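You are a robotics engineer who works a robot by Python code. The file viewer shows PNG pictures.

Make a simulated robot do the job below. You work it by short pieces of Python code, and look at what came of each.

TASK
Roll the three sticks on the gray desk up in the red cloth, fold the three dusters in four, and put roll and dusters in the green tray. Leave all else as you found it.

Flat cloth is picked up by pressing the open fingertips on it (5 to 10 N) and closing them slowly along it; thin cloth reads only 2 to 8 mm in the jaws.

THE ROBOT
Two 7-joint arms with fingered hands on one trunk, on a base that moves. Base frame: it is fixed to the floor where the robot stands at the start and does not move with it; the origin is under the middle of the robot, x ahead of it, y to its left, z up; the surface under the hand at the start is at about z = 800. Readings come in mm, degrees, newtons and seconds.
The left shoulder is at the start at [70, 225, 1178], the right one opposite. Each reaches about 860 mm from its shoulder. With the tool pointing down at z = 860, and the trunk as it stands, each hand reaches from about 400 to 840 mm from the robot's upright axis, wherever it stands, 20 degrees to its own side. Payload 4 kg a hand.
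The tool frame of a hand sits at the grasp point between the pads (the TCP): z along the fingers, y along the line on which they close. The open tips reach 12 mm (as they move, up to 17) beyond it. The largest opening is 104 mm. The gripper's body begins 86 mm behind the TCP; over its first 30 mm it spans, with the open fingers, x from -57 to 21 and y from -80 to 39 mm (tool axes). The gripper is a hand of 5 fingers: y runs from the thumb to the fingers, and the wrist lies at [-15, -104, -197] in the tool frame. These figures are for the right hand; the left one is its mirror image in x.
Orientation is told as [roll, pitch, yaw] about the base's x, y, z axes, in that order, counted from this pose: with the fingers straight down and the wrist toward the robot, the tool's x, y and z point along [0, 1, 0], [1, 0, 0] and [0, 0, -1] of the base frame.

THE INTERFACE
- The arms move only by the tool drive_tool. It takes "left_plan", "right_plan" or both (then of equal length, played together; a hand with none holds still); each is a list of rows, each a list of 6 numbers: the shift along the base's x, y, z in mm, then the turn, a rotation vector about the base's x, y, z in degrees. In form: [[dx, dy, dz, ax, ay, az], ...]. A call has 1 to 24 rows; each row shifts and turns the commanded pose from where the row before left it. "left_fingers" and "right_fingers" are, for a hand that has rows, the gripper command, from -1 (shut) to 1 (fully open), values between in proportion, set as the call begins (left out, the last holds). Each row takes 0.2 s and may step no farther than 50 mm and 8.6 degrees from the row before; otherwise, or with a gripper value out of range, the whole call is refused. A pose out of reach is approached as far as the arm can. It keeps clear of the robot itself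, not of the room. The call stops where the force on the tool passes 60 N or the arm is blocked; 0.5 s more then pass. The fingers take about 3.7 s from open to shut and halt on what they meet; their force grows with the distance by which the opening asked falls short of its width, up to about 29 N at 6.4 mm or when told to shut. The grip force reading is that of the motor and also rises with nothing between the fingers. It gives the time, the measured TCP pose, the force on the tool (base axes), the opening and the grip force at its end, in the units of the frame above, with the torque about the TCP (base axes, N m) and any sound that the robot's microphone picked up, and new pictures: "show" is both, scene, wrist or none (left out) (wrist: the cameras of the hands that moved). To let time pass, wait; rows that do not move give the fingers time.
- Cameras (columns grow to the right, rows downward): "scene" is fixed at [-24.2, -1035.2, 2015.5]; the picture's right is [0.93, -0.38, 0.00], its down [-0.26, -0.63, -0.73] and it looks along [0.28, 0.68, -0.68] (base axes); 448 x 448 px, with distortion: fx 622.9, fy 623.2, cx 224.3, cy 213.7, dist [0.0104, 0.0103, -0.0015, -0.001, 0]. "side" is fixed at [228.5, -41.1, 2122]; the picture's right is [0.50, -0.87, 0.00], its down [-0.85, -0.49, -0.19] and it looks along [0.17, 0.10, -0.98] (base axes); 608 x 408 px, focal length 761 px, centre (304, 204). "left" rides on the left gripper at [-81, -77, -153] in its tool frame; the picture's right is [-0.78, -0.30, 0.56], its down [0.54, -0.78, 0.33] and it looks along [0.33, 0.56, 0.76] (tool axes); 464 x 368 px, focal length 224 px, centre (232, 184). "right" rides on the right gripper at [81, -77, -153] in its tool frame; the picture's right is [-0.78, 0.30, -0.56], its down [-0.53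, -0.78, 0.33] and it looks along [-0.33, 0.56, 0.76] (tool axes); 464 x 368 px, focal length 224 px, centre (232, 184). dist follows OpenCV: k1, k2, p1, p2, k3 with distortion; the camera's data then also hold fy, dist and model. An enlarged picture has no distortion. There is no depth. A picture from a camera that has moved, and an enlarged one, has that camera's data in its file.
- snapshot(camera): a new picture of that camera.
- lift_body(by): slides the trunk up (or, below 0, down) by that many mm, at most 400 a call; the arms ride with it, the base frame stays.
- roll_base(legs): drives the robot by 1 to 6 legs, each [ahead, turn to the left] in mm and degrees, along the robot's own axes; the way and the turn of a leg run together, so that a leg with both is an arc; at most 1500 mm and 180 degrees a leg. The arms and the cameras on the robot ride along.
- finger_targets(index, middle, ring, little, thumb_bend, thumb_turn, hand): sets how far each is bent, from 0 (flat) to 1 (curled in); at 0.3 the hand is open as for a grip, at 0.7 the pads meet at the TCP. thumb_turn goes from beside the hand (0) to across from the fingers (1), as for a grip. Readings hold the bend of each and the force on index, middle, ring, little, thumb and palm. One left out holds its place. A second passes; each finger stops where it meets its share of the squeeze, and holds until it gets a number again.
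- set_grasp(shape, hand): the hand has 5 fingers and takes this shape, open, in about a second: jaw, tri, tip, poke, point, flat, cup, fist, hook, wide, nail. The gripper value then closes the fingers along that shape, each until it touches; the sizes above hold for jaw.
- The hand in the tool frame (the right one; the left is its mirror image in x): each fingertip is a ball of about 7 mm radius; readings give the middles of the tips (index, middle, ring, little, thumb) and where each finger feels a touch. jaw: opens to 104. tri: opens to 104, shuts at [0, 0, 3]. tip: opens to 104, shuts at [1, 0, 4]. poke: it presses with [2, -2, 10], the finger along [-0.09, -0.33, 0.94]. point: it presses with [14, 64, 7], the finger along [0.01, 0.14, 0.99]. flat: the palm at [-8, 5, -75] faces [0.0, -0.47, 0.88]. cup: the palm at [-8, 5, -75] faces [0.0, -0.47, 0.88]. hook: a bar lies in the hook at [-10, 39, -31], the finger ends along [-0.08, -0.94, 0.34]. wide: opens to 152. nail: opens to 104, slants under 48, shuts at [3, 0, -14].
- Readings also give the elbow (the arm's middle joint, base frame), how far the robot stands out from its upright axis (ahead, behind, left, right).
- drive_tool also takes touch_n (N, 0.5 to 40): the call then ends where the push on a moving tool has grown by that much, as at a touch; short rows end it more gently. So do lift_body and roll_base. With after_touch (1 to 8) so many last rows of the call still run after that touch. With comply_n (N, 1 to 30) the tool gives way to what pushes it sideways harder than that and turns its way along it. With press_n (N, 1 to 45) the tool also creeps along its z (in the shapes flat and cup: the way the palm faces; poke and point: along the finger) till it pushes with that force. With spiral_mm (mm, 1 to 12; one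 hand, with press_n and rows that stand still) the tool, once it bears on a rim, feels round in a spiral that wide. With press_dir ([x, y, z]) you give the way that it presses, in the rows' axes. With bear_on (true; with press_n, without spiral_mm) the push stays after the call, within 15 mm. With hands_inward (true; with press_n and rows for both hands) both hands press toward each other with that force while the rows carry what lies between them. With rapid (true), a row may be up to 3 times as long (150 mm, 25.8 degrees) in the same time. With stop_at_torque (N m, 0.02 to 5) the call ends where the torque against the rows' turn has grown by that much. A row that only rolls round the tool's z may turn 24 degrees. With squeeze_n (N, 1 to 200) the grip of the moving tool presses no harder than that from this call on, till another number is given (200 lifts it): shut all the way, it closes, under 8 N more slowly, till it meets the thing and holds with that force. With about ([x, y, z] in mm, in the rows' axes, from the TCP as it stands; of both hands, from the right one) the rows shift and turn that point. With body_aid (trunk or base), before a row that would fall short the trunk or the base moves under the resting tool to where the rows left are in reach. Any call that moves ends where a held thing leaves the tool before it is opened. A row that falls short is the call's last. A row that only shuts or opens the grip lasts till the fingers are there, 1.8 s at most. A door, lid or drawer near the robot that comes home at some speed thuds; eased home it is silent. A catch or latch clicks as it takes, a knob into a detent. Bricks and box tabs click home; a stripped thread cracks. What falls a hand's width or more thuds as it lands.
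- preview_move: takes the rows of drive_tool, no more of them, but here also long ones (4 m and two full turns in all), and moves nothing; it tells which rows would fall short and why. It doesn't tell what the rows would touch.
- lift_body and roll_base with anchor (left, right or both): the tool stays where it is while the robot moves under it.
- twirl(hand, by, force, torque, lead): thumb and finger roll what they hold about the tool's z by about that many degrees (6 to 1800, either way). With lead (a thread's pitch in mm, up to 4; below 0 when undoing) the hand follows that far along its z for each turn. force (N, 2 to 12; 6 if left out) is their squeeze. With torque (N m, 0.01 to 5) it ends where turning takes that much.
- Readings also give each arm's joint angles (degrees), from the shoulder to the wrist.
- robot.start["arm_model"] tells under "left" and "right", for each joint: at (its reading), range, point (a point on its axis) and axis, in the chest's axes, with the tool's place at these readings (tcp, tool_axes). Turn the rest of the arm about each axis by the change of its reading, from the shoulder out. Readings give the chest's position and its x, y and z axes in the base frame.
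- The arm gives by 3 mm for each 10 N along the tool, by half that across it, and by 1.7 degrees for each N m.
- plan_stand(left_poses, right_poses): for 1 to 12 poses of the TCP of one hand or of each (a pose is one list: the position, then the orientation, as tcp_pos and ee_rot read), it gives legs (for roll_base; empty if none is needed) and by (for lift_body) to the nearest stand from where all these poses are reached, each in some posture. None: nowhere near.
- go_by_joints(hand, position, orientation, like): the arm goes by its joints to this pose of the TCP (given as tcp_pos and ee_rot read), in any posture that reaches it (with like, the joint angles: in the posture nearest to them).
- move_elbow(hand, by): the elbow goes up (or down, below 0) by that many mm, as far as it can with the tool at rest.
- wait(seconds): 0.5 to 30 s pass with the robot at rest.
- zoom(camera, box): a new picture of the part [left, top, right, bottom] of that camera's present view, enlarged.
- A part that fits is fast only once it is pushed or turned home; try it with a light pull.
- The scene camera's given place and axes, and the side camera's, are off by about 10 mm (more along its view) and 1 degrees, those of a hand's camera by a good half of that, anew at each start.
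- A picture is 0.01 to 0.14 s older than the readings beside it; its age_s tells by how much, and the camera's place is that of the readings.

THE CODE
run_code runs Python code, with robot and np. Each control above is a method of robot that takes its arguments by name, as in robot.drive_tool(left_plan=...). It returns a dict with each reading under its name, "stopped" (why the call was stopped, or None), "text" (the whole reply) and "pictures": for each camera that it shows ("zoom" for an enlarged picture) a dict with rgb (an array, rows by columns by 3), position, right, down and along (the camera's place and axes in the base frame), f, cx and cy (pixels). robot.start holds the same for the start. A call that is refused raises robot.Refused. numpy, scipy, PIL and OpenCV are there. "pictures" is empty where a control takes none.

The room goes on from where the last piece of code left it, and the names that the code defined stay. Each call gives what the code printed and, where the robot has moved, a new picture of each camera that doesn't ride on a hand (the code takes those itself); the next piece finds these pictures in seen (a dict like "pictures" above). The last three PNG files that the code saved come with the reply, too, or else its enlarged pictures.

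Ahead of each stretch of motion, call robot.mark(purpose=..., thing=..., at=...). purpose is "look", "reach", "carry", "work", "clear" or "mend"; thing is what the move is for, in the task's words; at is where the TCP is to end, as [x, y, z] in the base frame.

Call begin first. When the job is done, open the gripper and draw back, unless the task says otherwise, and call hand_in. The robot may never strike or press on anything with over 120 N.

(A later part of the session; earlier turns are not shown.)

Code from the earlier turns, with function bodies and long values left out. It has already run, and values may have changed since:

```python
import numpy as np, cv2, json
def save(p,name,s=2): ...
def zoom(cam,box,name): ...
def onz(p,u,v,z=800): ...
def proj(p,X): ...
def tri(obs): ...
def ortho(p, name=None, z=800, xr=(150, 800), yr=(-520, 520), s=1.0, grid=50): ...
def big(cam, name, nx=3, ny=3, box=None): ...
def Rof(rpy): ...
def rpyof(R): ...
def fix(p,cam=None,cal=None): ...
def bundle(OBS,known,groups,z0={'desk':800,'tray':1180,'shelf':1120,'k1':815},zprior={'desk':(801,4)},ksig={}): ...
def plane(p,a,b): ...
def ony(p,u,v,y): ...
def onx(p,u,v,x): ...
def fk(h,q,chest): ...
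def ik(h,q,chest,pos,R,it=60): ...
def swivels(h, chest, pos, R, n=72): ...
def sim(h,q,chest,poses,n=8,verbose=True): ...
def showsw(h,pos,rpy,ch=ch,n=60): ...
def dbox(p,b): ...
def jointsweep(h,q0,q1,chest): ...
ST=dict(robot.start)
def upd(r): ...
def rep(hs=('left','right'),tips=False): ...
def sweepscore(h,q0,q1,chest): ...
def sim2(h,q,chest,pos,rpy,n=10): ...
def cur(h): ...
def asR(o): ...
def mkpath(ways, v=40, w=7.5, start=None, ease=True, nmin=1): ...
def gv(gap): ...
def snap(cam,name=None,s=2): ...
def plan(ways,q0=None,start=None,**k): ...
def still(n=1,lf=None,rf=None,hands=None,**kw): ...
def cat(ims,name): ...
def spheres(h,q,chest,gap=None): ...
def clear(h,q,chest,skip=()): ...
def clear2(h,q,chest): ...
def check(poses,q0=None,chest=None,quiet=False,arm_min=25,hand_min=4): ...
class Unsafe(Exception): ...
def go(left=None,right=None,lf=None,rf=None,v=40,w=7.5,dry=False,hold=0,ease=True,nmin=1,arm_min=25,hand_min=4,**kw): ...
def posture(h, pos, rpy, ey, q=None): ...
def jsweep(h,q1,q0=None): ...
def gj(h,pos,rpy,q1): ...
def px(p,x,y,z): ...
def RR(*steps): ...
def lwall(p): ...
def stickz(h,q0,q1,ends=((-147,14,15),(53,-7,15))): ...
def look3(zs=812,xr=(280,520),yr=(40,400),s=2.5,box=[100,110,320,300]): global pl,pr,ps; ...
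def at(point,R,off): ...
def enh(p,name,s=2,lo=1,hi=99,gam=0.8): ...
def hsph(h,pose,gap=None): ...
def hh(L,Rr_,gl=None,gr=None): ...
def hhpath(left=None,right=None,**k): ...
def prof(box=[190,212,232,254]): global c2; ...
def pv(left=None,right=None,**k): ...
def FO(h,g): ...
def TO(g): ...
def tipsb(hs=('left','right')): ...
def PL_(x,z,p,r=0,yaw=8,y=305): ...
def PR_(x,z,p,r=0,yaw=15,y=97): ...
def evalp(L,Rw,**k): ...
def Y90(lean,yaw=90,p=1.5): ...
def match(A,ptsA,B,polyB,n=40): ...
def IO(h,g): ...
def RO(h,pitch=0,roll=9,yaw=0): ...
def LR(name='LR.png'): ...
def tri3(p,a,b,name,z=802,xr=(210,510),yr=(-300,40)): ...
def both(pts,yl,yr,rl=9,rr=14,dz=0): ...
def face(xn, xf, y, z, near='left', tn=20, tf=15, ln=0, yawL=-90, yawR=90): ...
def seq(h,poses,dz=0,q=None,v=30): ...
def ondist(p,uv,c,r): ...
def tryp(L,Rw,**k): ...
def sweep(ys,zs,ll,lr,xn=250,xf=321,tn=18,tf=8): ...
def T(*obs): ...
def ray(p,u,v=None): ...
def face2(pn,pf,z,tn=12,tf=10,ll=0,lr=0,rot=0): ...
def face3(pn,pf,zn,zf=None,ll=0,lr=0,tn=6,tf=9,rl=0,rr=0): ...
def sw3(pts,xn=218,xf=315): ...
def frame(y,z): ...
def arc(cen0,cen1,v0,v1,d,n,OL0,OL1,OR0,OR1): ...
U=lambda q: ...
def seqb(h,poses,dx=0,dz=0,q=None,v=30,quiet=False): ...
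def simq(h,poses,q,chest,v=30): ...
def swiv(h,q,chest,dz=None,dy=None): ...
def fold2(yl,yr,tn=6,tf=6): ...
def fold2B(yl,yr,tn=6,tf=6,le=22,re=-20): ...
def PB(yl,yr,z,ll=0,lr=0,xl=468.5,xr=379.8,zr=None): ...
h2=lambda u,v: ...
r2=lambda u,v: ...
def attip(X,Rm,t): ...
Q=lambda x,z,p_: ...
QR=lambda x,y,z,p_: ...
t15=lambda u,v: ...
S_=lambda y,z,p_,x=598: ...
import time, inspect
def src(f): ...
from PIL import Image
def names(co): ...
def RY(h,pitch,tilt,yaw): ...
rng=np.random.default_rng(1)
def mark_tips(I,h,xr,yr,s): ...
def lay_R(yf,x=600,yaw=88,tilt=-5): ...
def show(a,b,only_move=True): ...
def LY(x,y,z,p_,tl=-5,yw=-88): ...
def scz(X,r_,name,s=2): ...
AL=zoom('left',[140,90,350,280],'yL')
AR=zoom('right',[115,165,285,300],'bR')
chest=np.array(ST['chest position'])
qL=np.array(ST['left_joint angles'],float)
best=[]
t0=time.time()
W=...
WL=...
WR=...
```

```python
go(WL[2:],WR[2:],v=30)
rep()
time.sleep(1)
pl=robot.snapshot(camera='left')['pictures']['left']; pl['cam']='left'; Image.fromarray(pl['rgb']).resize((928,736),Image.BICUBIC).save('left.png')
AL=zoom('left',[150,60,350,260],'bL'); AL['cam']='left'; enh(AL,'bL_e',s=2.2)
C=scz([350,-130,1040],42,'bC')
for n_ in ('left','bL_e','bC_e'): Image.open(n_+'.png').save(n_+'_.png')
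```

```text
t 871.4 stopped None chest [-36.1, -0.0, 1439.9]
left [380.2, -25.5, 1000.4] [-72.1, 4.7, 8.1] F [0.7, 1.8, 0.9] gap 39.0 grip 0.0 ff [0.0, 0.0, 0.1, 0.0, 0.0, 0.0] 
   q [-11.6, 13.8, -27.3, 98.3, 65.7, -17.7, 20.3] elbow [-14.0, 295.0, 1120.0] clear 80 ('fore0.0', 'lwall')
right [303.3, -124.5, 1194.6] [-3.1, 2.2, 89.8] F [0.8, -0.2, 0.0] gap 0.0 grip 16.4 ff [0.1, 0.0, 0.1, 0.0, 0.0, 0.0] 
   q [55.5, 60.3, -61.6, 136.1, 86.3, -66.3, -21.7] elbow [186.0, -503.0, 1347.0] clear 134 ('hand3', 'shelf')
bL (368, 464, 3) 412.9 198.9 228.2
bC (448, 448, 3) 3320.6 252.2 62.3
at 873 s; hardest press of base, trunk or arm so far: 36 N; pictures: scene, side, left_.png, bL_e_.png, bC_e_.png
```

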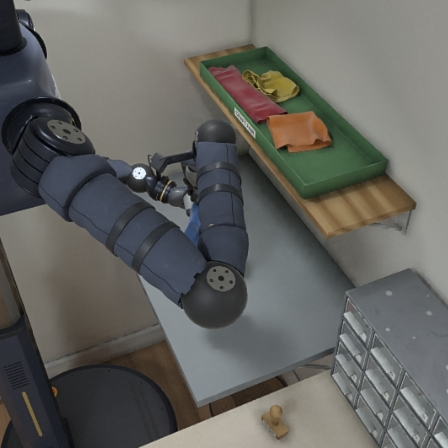

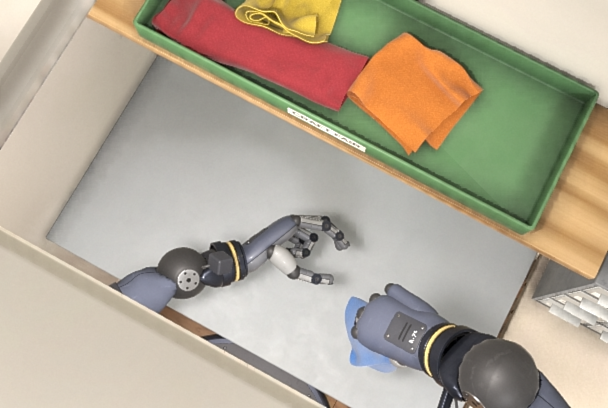

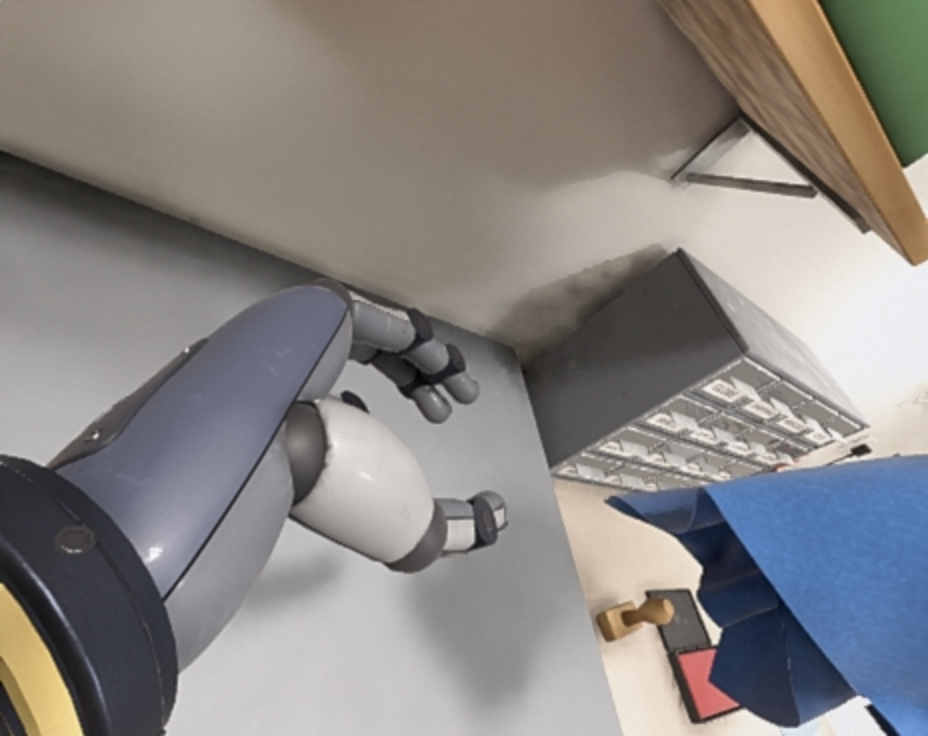

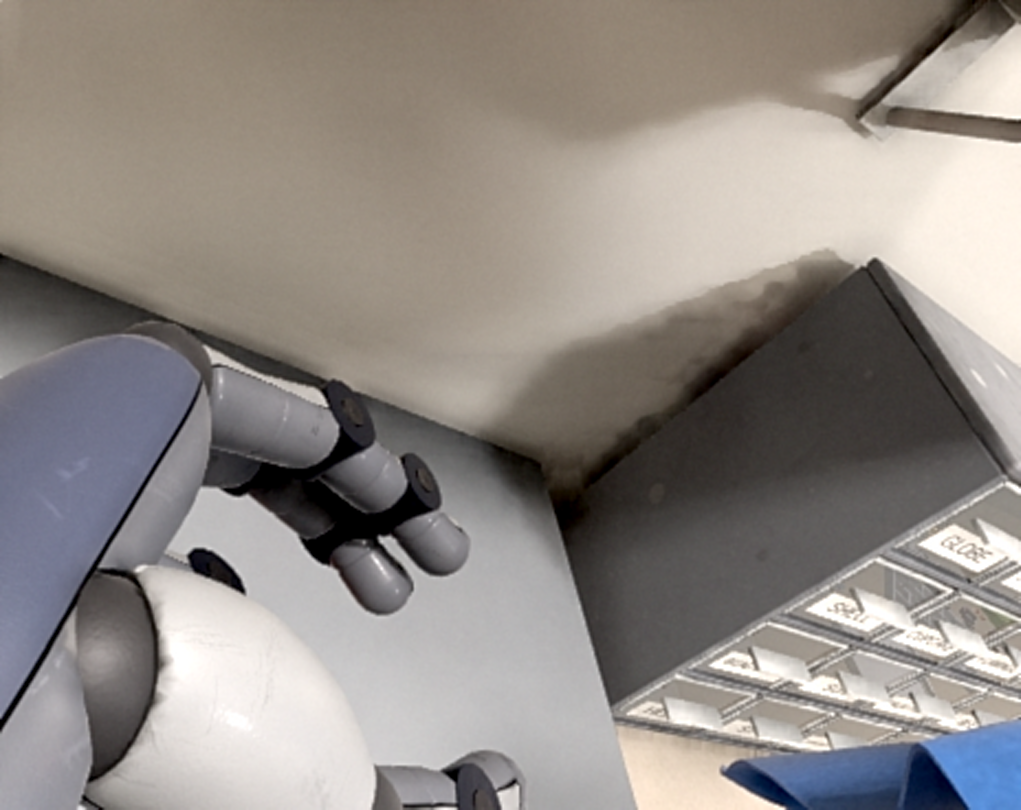

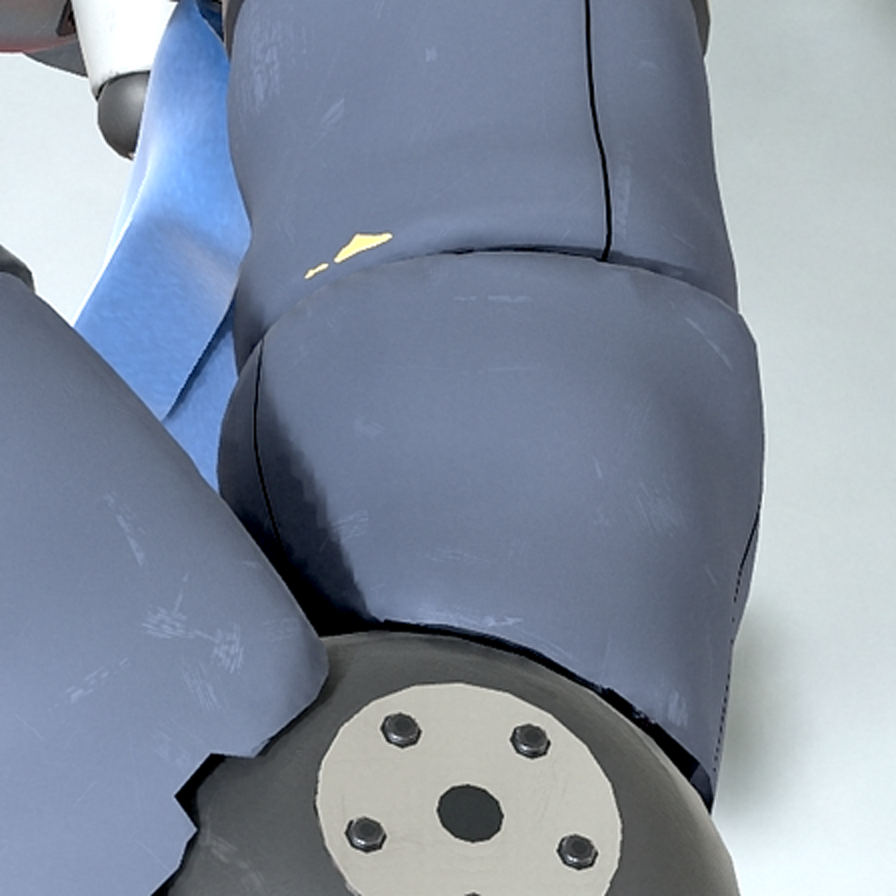

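```python
AL=zoom('left',[290,215,400,305],'bL'); AL['cam']='left'; enh(AL,'bL_e',s=2.2,lo=0.5,hi=85,gam=0.65)
K1=cur('right')[0]+np.array([77.6,-9.5,-211]); print(K1, proj(fix(AL),K1)*2.2)
pr=robot.snapshot(camera='right')['pictures']['right']; pr['cam']='right'; print(proj(fix(pr),K1))
AR=zoom('right',[190,190,290,275],'bR'); AR['cam']='right'; enh(AR,'bR_e',s=2.2); print(proj(fix(AR),K1)*2.2)
Image.open('bL_e.png').save('bL_e_.png')
```

```text
bL (368, 464, 3) 917.5 -230.0 -126.8
[ 380.9 -134.   983.6] [ 91.5 279. ]
[195.9 265.9]
bR (368, 464, 3) 971.4 197.4 -26.0
[ 90.3 722.6]
at 873 s; hardest press of base, trunk or arm so far: 36 N; pictures: bR.png, bR_e.png, bL_e_.png
```

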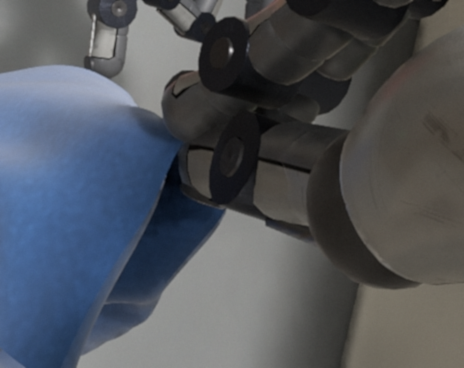

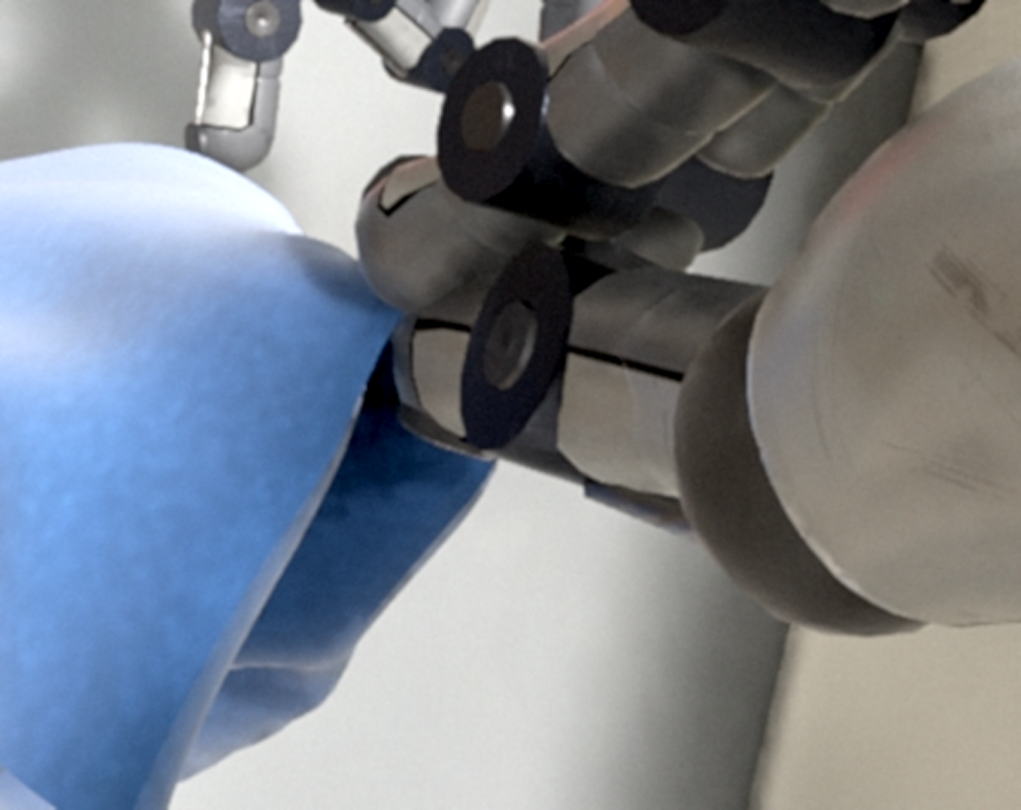

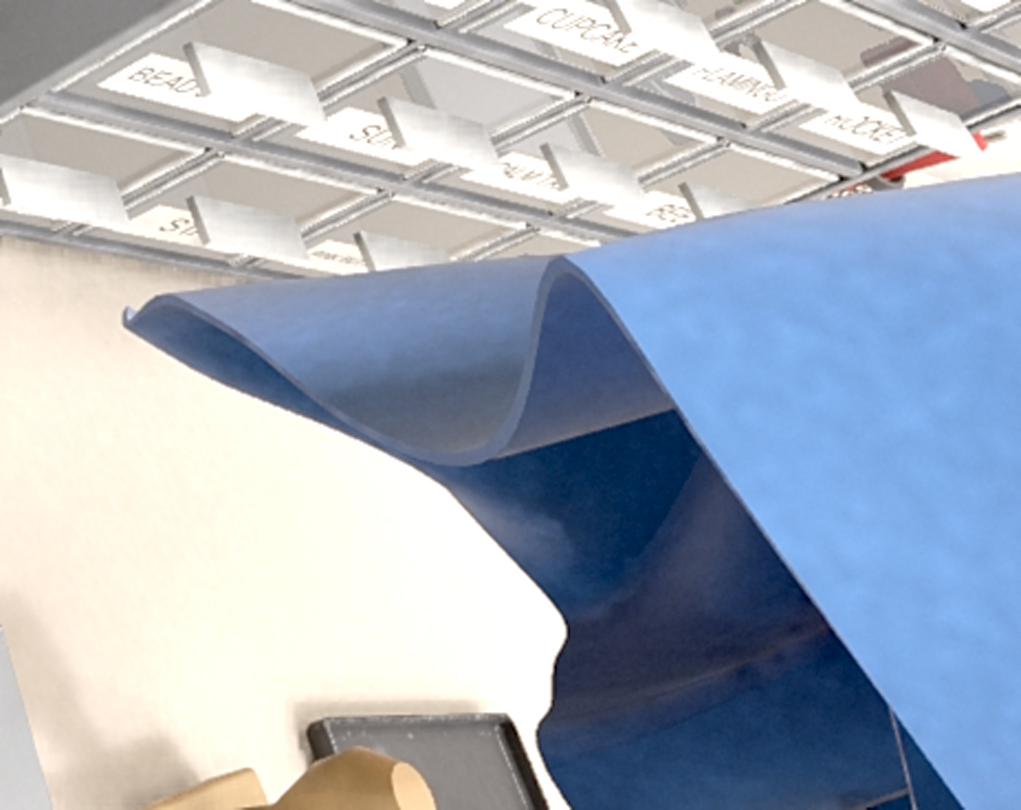

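```python
o_,d_=ray(fix(AL),(127/2.2,318/2.2)); K=o_+d_*((K1-o_)@d_); print(K)
up=cur('right')[0]-K; up/=np.linalg.norm(up)
P=K+20*up; Rg=RO('left',5,72,8); zt=Rg[:,2]; G=P-3.5*zt; print(P,G)
AL0=AL
go(left=[(G-32*zt,Rg)],v=22)
rep(('left',))
AL=zoom('left',[200,170,320,275],'bL'); AL['cam']='left'; enh(AL,'bL_e',s=2.2,lo=0.5,hi=92,gam=0.7)
print(proj(fix(AL),K)*2.2, proj(fix(AL),P)*2.2)
SS=big('side','bS',2,2,box=[310,215,420,325])
Image.open('bL_e.png').save('bL_e_.png')
```

```text
[ 374.8 -137.1  985.1]
[ 368.4 -136.  1004. ] [ 368.  -132.7 1005.1]
t 874.0 stopped None chest [-36.5, -0.9, 1439.9]
left [364.2, -103.1, 1014.6] [-71.7, 5.1, 8.1] F [1.4, 0.8, -0.3] gap 39.0 grip 0.1 ff [0.0, 0.0, 0.0, 0.0, 0.0, 0.1] 
   q [-15.6, -1.3, -26.0, 98.6, 46.2, -22.6, 25.1] elbow [-37.0, 209.0, 1117.0] clear 144 ('hand7', 'shelf')
bL (368, 464, 3) 786.4 133.9 49.1
[365.2 488. ] [459.1 472.6]
at 874 s; hardest press of base, trunk or arm so far: 36 N; pictures: scene, side, bL_e.png, bS.png, bL_e_.png
```

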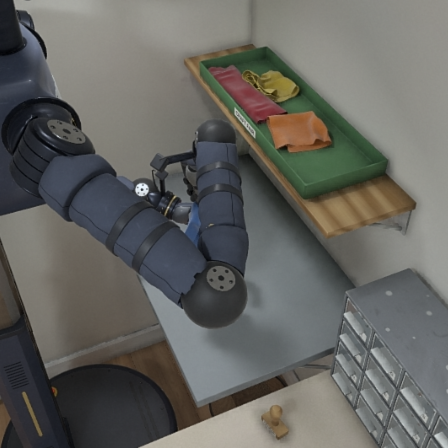

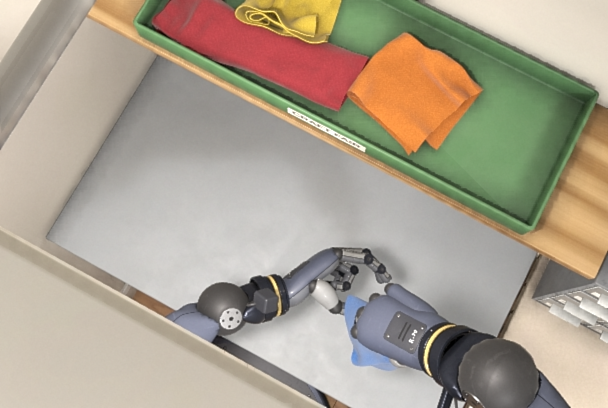

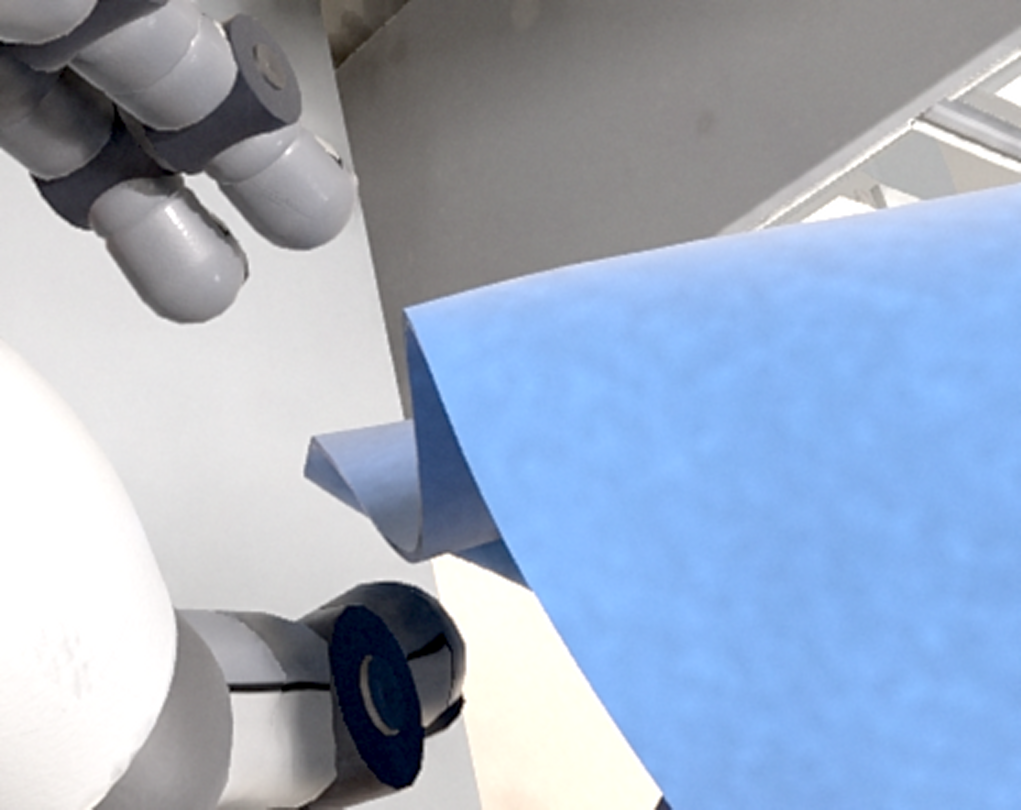

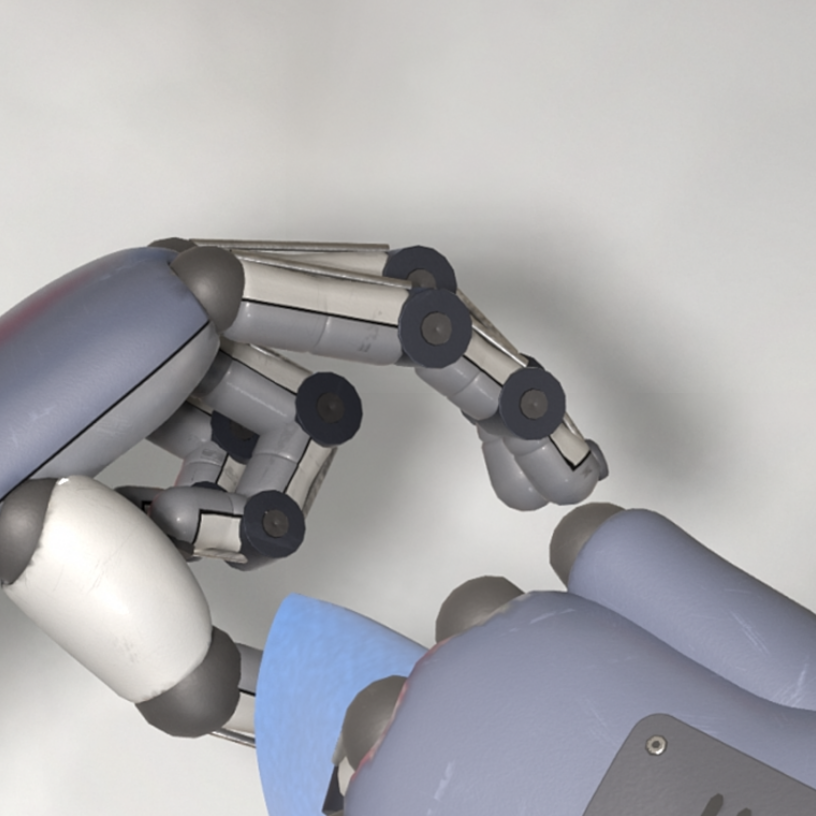

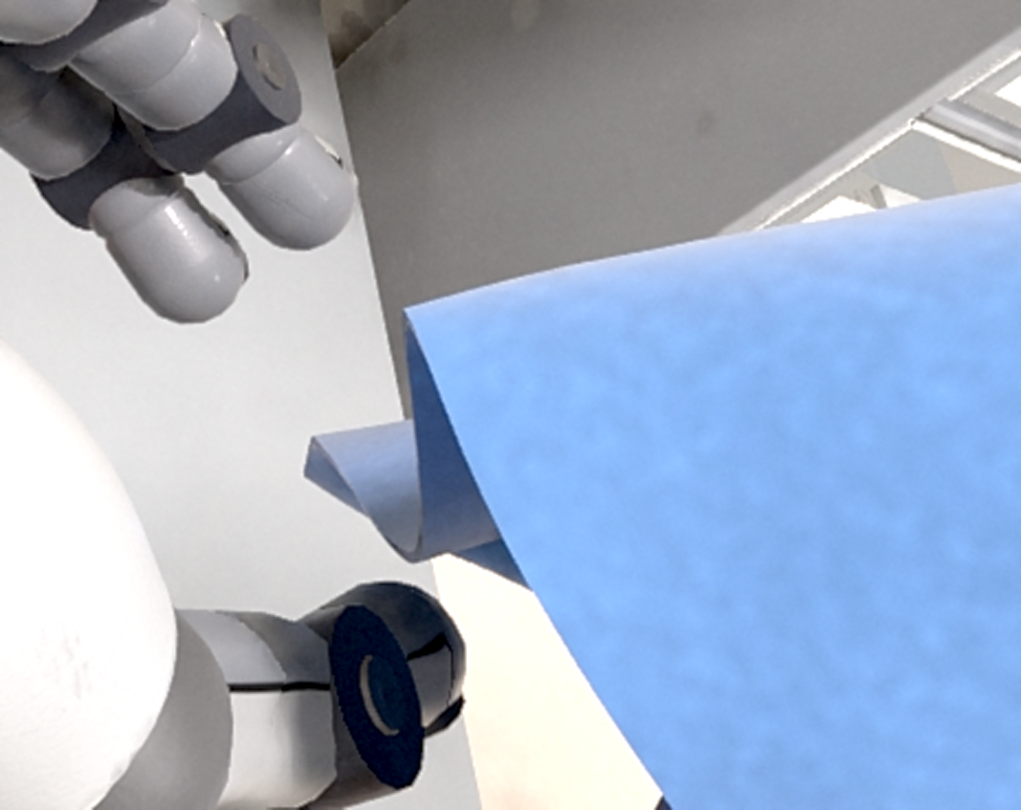

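```python
k=2.2
for nm,a_,b_ in (('tip',(127,318),(305,475)),('bend',(165,295),(313,437)),('S',(470,462),(418,560)),('up',(562,258),(407,310))):
    X,e=T((fix(AL0) if False else AL0,(a_[0]/k,a_[1]/k)),(AL,(b_[0]/k,b_[1]/k))); pa,Ra=cur('left'); print(nm,X,e,'tool',(Ra.T@(X-pa)).round(1))
```

```text
tip [ 367.7 -115.8  998.5] [0.4, 0.4] tool [11.   3.1 17.4]
bend [ 366.  -108.6 1009. ] [0.1, 0.1] tool [3.4 1.5 7.1]
S [ 334.5  -87.4 1044.6] [0.2, 0.2] tool [-19.9 -29.8 -27.4]
up [ 341.6  -68.9 1067.2] [0.3, 0.3] tool [-36.6 -22.2 -51.1]
at 874 s; hardest press of base, trunk or arm so far: 36 N; pictures: none, as the robot has not moved
```

```python
P=np.array([363,-120.5,1014]); G=P-3.5*zt
go(left=[(G,Rg)],v=8)
AL1=zoom('left',[200,170,320,275],'bL1'); AL1['cam']='left'; enh(AL1,'bL1_e',s=2.2,lo=0.5,hi=92,gam=0.7)
rep(('left',),tips=True)
```

```text
bL1 (368, 464, 3) 786.4 133.9 49.1
t 875.1 stopped None chest [-36.3, -0.2, 1440.7]
left [362.7, -116.4, 1015.8] [-72.4, 5.0, 8.0] F [1.0, 0.7, -0.7] gap 39.0 grip 0.0 ff [0.0, 0.1, 0.2, 0.0, 0.1, 0.0] 
   q [-14.5, -1.0, -28.8, 97.2, 44.0, -19.8, 28.4] elbow [-32.0, 210.0, 1117.0] clear 145 ('hand7', 'shelf')
   tips [[-9.1, 28.0, 4.0], [9.1, 26.9, 3.9], [24.8, -6.8, -55.6], [37.0, -9.0, -62.3], [0.0, -28.2, 3.4]] bend [0.54, 0.55, 0.95, 0.96, 0.55, 1.0]
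at 875 s; hardest press of base, trunk or arm so far: 36 N; pictures: scene, side, bL1.png, bL1_e.png
```

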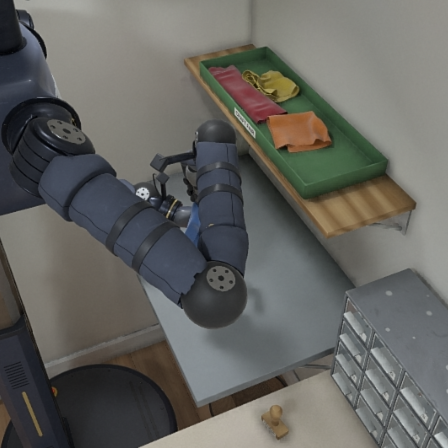

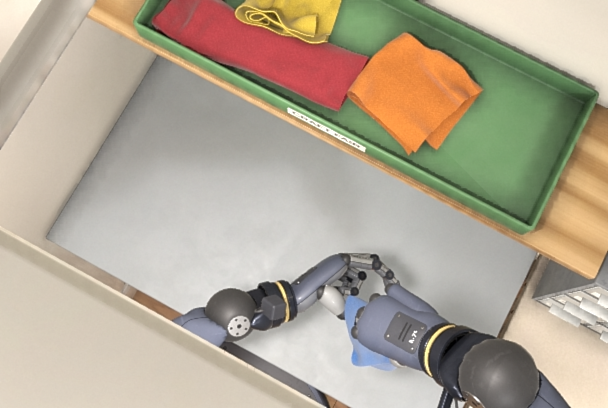

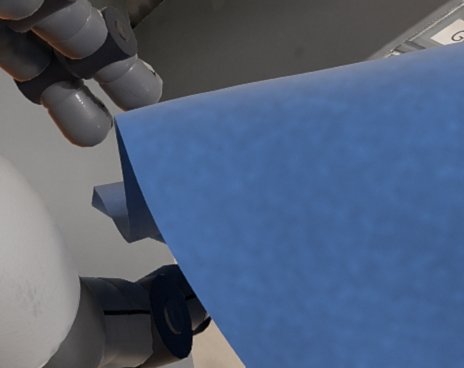

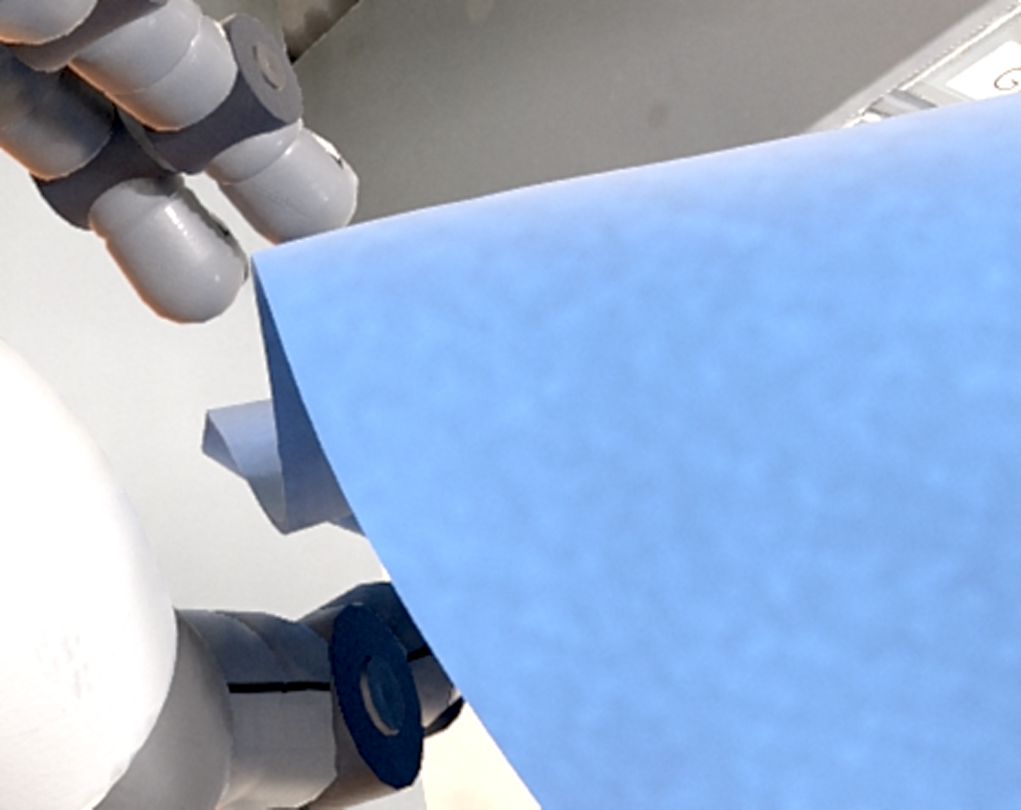

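```python
X,e=T((AL0,(127/k,318/k)),(AL,(305/k,475/k)),(AL1,(202/k,452/k))); pa,Ra=cur('left'); tl=Ra.T@(X-pa); print(X,e,tl.round(1))
print(T((AL,(305/k,475/k)),(AL1,(202/k,452/k))))
if abs(tl[0]-17)<7 and abs(tl[2]-4)<9:
    r=still(9,lf=-1,squeeze_n=15)
    rep(('left',),tips=True)
    AL1=zoom('left',[200,170,320,275],'bL1'); AL1['cam']='left'; enh(AL1,'bL1_e',s=2.2,lo=0.5,hi=92,gam=0.7)
    SS=big('side','bS',2,2,box=[310,235,420,345])
```

```text
[ 367.7 -116.2  998.1] [0.6, 0.2, 0.4] [16.2  6.5  5.7]
(array([ 369.5, -119. ,  994.4]), [0.1, 0.1])
{'left_mean force': [1.0, 0.78, -0.58], 'right_mean force': [1.08, -0.04, 0.07], 'hardest press of base, trunk or arm so far': '36 N', 'stops so far': 2}
t 879.2 stopped None chest [-36.3, -0.2, 1440.6]
left [362.6, -116.2, 1015.5] [-72.4, 5.0, 8.0] F [1.0, 0.8, -0.6] gap 0.0 grip 14.8 ff [0.0, 0.0, 0.0, 0.1, 0.0, 0.0] 
   q [-14.5, -0.9, -28.8, 97.2, 44.0, -19.8, 28.4] elbow [-32.0, 210.0, 1117.0] clear 145 ('hand7', 'shelf')
   tips [[-10.1, 0.2, 3.8], [6.7, 0.8, 4.5], [24.6, -3.7, -67.0], [36.4, -5.2, -70.2], [-0.4, -4.8, 2.3]] bend [0.71, 0.71, 1.0, 1.0, 0.7, 1.0]
bL1 (368, 464, 3) 786.4 133.9 49.1
at 879 s; hardest press of base, trunk or arm so far: 36 N; pictures: scene, side, bL1.png, bL1_e.png, bS.png
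```

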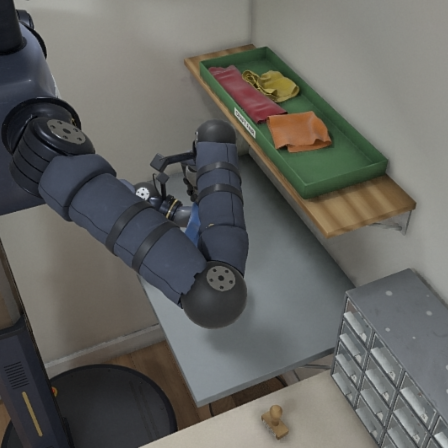

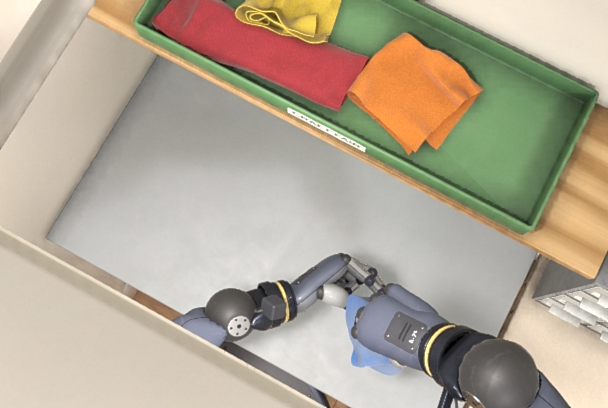

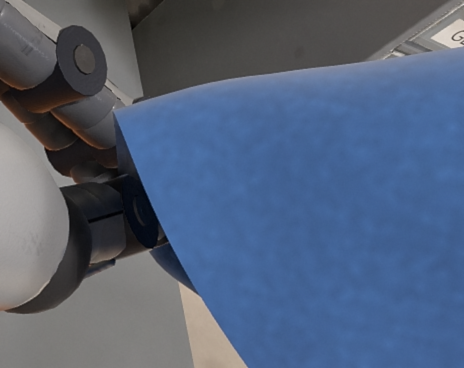

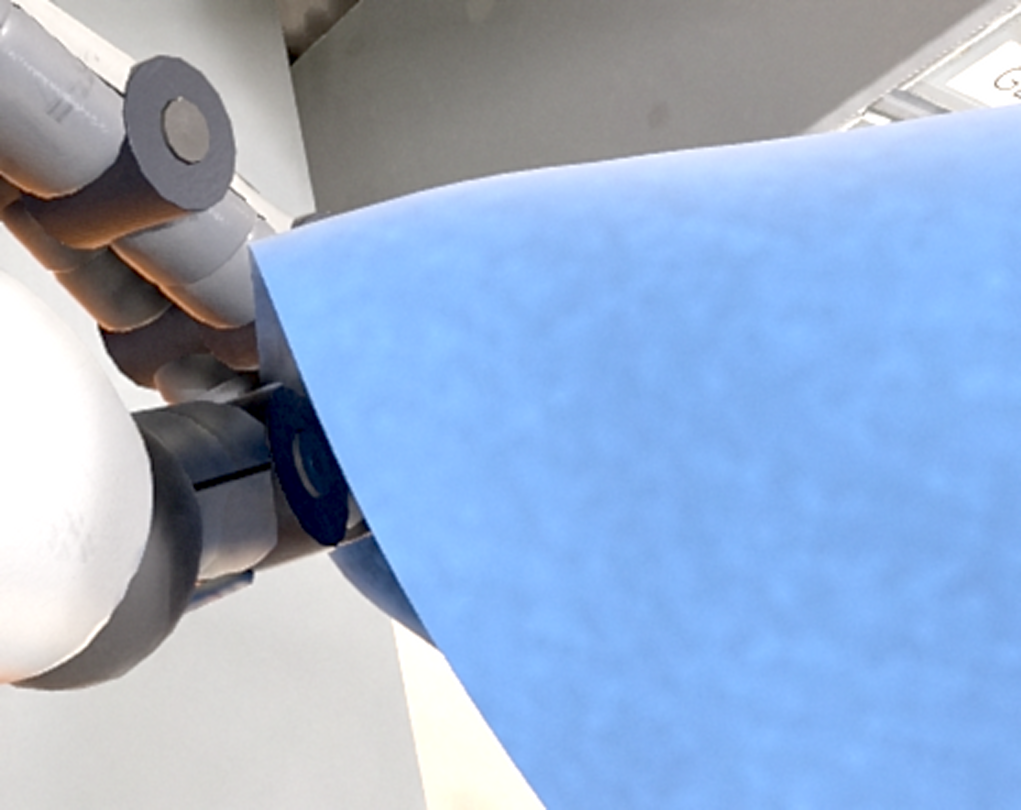

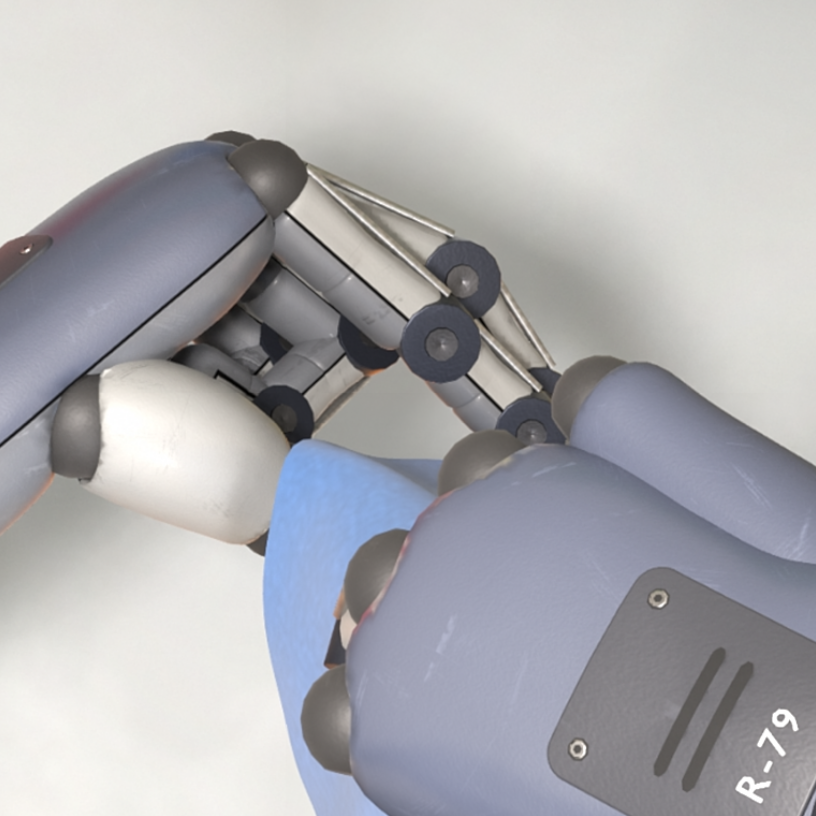

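```python
WL=[([380,-90,1075],RO('left',-5,58,6)),([400,-50,1160],RO('left',-22,32,2))]
WR=[([308,-165,1185],RO('right',0,0,82)),([325,-195,1150],RO('right',-4,8,68))]
print(evalp(WL,WR,v=20)); print(tryp(WL,WR,v=20))
print([round(float(np.linalg.norm(np.array(a_[0])-b_[0]))) for a_,b_ in zip(WL,WR)])
chain_L=WL+[([385,10,1072],RO('left',-24,10,5)),([364,10,1044],RO('left',-24,10,5)),([434,10,968],RO('left',-20,10,5)),([500,10,913],RO('left',-16,10,5)),([424,8,862],RO('left',-29,9,5)),([403,7,827],RO('left',-35,9,5))]
chain_R=WR+[([345,-235,1060],RO('right',-4,40,35)),([365,-140,975],RO('right',10,80,20)),([385,-186,1072],RO('right',-22,22,0)),([358,-186,1056],RO('right',-24,18,0)),([428,-186,980],RO('right',-20,18,0)),([494,-186,925],RO('right',-16,18,0)),([385,-192,828],RO('right',-35,16,-3)),([437,-100,870],RO('right',-5,5,50)),([437,-100,813],RO('right',-1,0,90))]
seq('left',chain_L); seq('right',chain_R)
```

```text
{'left': (156, 53, 202, 10, np.float64(0.0)), 'right': (224, 93, -509, 8, np.float64(0.0)), 'hh': (90, 15, 5)}
every row is in reach
[151, 164]
   left [ 380  -90 1075] q [-16.  -7. -23. 113.  21. -39.  29.] elb [ -41.  175. 1122.] err 0.0 mg 16 arm 156 ('upper', 'lwall') hand 79 ('hand7', 'shelf')
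   left [ 400  -50 1160] q [-14. -13. -29. 129.  -9. -55.  21.] elb [ -26.  139. 1127.] err 0.0 mg 10 arm 167 ('upper', 'lwall') hand 53 ('hand5', 'shelf')
   left [ 385   10 1072] q [-26. -16. -28. 122. -38. -43.  24.] elb [ -87.  124. 1150.] err 0.0 mg 7 arm 176 ('upper', 'lwall') hand 55 ('hand5', 'shelf')
   left [ 364   10 1044] q [-30. -15. -27. 120. -41. -36.  28.] elb [-111.  129. 1159.] err 0.0 mg 7 arm 179 ('upper', 'lwall') hand 100 ('hand7', 'shelf')
   left [434  10 968] q [-15. -15. -19. 100. -35. -34.  30.] elb [ -31.  131. 1130.] err 0.0 mg 8 arm 179 ('upper', 'lwall') hand 101 ('hand9', 'shelf')
   left [500  10 913] q [ -1. -15. -13.  80. -32. -31.  33.] elb [  50.  132. 1124.] err 0.0 mg 8 arm 179 ('upper', 'lwall') hand 112 ('hand9', 'shelf')
   left [424   8 862] q [ -12.  -12.  -18.   73. -105.  -18.  104.] elb [ -17.  148. 1123.] err 0.0 mg 0 arm 170 ('fore0.8', 'desk') hand 72 ('hand10', 'desk')
   left [403   7 827] q [  -7.   -4.  -34.   60. -117.  -36.  131.] elb [  11.  190. 1113.] err 0.0 mg 16 arm 130 ('fore0.8', 'desk') hand 31 ('hand10', 'desk')
   right [ 308 -165 1185] q [ 51.  70. -60. 135.  91. -59. -25.] elb [ 138. -530. 1368.] err 0.0 mg 8 arm 235 ('fore0.8', 'tray_r') hand 126 ('hand3', 'shelf')
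   right [ 325 -195 1150] q [ 43.  76. -61. 127.  97. -48. -27.] elb [ 107. -541. 1378.] err 0.0 mg 11 arm 224 ('fore0.8', 'shelf') hand 93 ('hand8', 'shelf')
   right [ 345 -235 1060] q [ 26.  74. -61. 103. 134. -37. -41.] elb [  91. -537. 1347.] err 0.0 mg 19 arm 199 ('fore0.8', 'shelf') hand 63 ('hand8', 'shelf')
   right [ 365 -140  975] q [ 18.  46. -60.  72. 157. -49. -37.] elb [ 120. -449. 1213.] err 0.0 mg 7 arm 172 ('fore0.8', 'shelf') hand 81 ('hand12', 'shelf')
   right [ 385 -186 1072] q [ 32.  70. -84. 129. 148.  44. -62.] elb [ 105. -529. 1331.] err 0.0 mg 7 arm 184 ('fore0.8', 'shelf') hand 82 ('hand7', 'shelf')
   right [ 358 -186 1056] q [ 27.  69. -86. 131. 141.  52. -62.] elb [  98. -525. 1318.] err 0.0 mg 13 arm 258 ('fore0.8', 'shelf') hand 99 ('hand8', 'shelf')
   right [ 428 -186  980] q [ 32.  58. -85. 110. 147.  41. -61.] elb [ 137. -493. 1277.] err 0.0 mg 16 arm 200 ('fore0.8', 'shelf') hand 98 ('hand9', 'shelf')
   right [ 494 -186  925] q [ 37.  47. -86.  90. 153.  30. -61.] elb [ 179. -454. 1251.] err 0.0 mg 11 arm 140 ('fore0.8', 'shelf') hand 101 ('hand8', 'cab')
   right [ 385 -192  828] q [ 11.  37. -79.  71.  95.  52. -25.] elb [  89. -406. 1169.] err 0.0 mg 19 arm 138 ('fore0.8', 'desk') hand 31 ('hand10', 'desk')
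   right [ 437 -100  870] q [  61.   32. -122.   79.  155.    6.  -75.] elb [ 281. -387. 1292.] err 0.0 mg 9 arm 87 ('fore0.8', 'shelf') hand 36 ('hand10', 'desk')
   right [ 437 -100  813] q [  51.   20. -109.   48.  141.  -33. -102.] elb [ 276. -322. 1238.] err 0.0 mg 11 arm 75 ('fore0.5', 'shelf') hand 47 ('hand10', 'desk')
at 879 s; hardest press of base, trunk or arm so far: 36 N; pictures: scene, side
```

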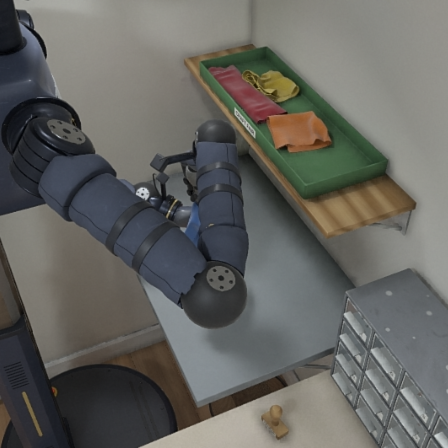

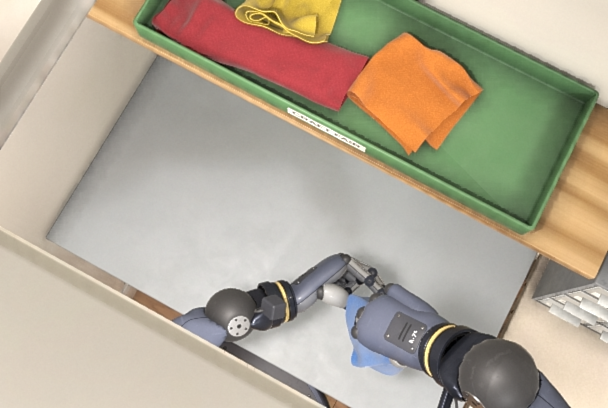

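```python
robot.mark(purpose='mend',thing='blue duster (hang it by the corner)',at=[400,-45,1165])
WL=[([380,-88,1078],RO('left',-2,58,6)),([400,-45,1165],RO('left',-15,32,2))]
go(WL,WR,v=20,w=5)
rep()
a,b=LR(); a['cam']='left'; b['cam']='right'
SS=big('side','bS',2,2,box=[290,200,450,370])
```

```text
t 881.9 stopped None chest [-36.3, -0.3, 1440.3]
left [399.9, -45.1, 1164.5] [-32.0, -14.9, 2.1] F [0.3, 0.0, -1.3] gap 0.0 grip 15.4 ff [0.0, 0.0, 0.1, 0.1, 0.0, 0.0] 
   q [11.2, 13.2, -46.5, 129.7, -6.8, -72.2, 62.4] elbow [110.0, 286.0, 1125.0] clear 50 ('hand5', 'shelf')
right [325.2, -195.0, 1150.4] [7.9, -4.2, 68.4] F [0.8, 0.3, 1.3] gap 0.0 grip 16.2 ff [0.1, 0.0, 0.1, 0.1, 0.0, 0.1] 
   q [43.8, 76.2, -61.0, 127.3, 97.4, -48.0, -27.7] elbow [107.0, -541.0, 1378.0] clear 93 ('hand8', 'shelf')
at 883 s; hardest press of base, trunk or arm so far: 36 N; pictures: scene, side, LR.png, bS.png
```

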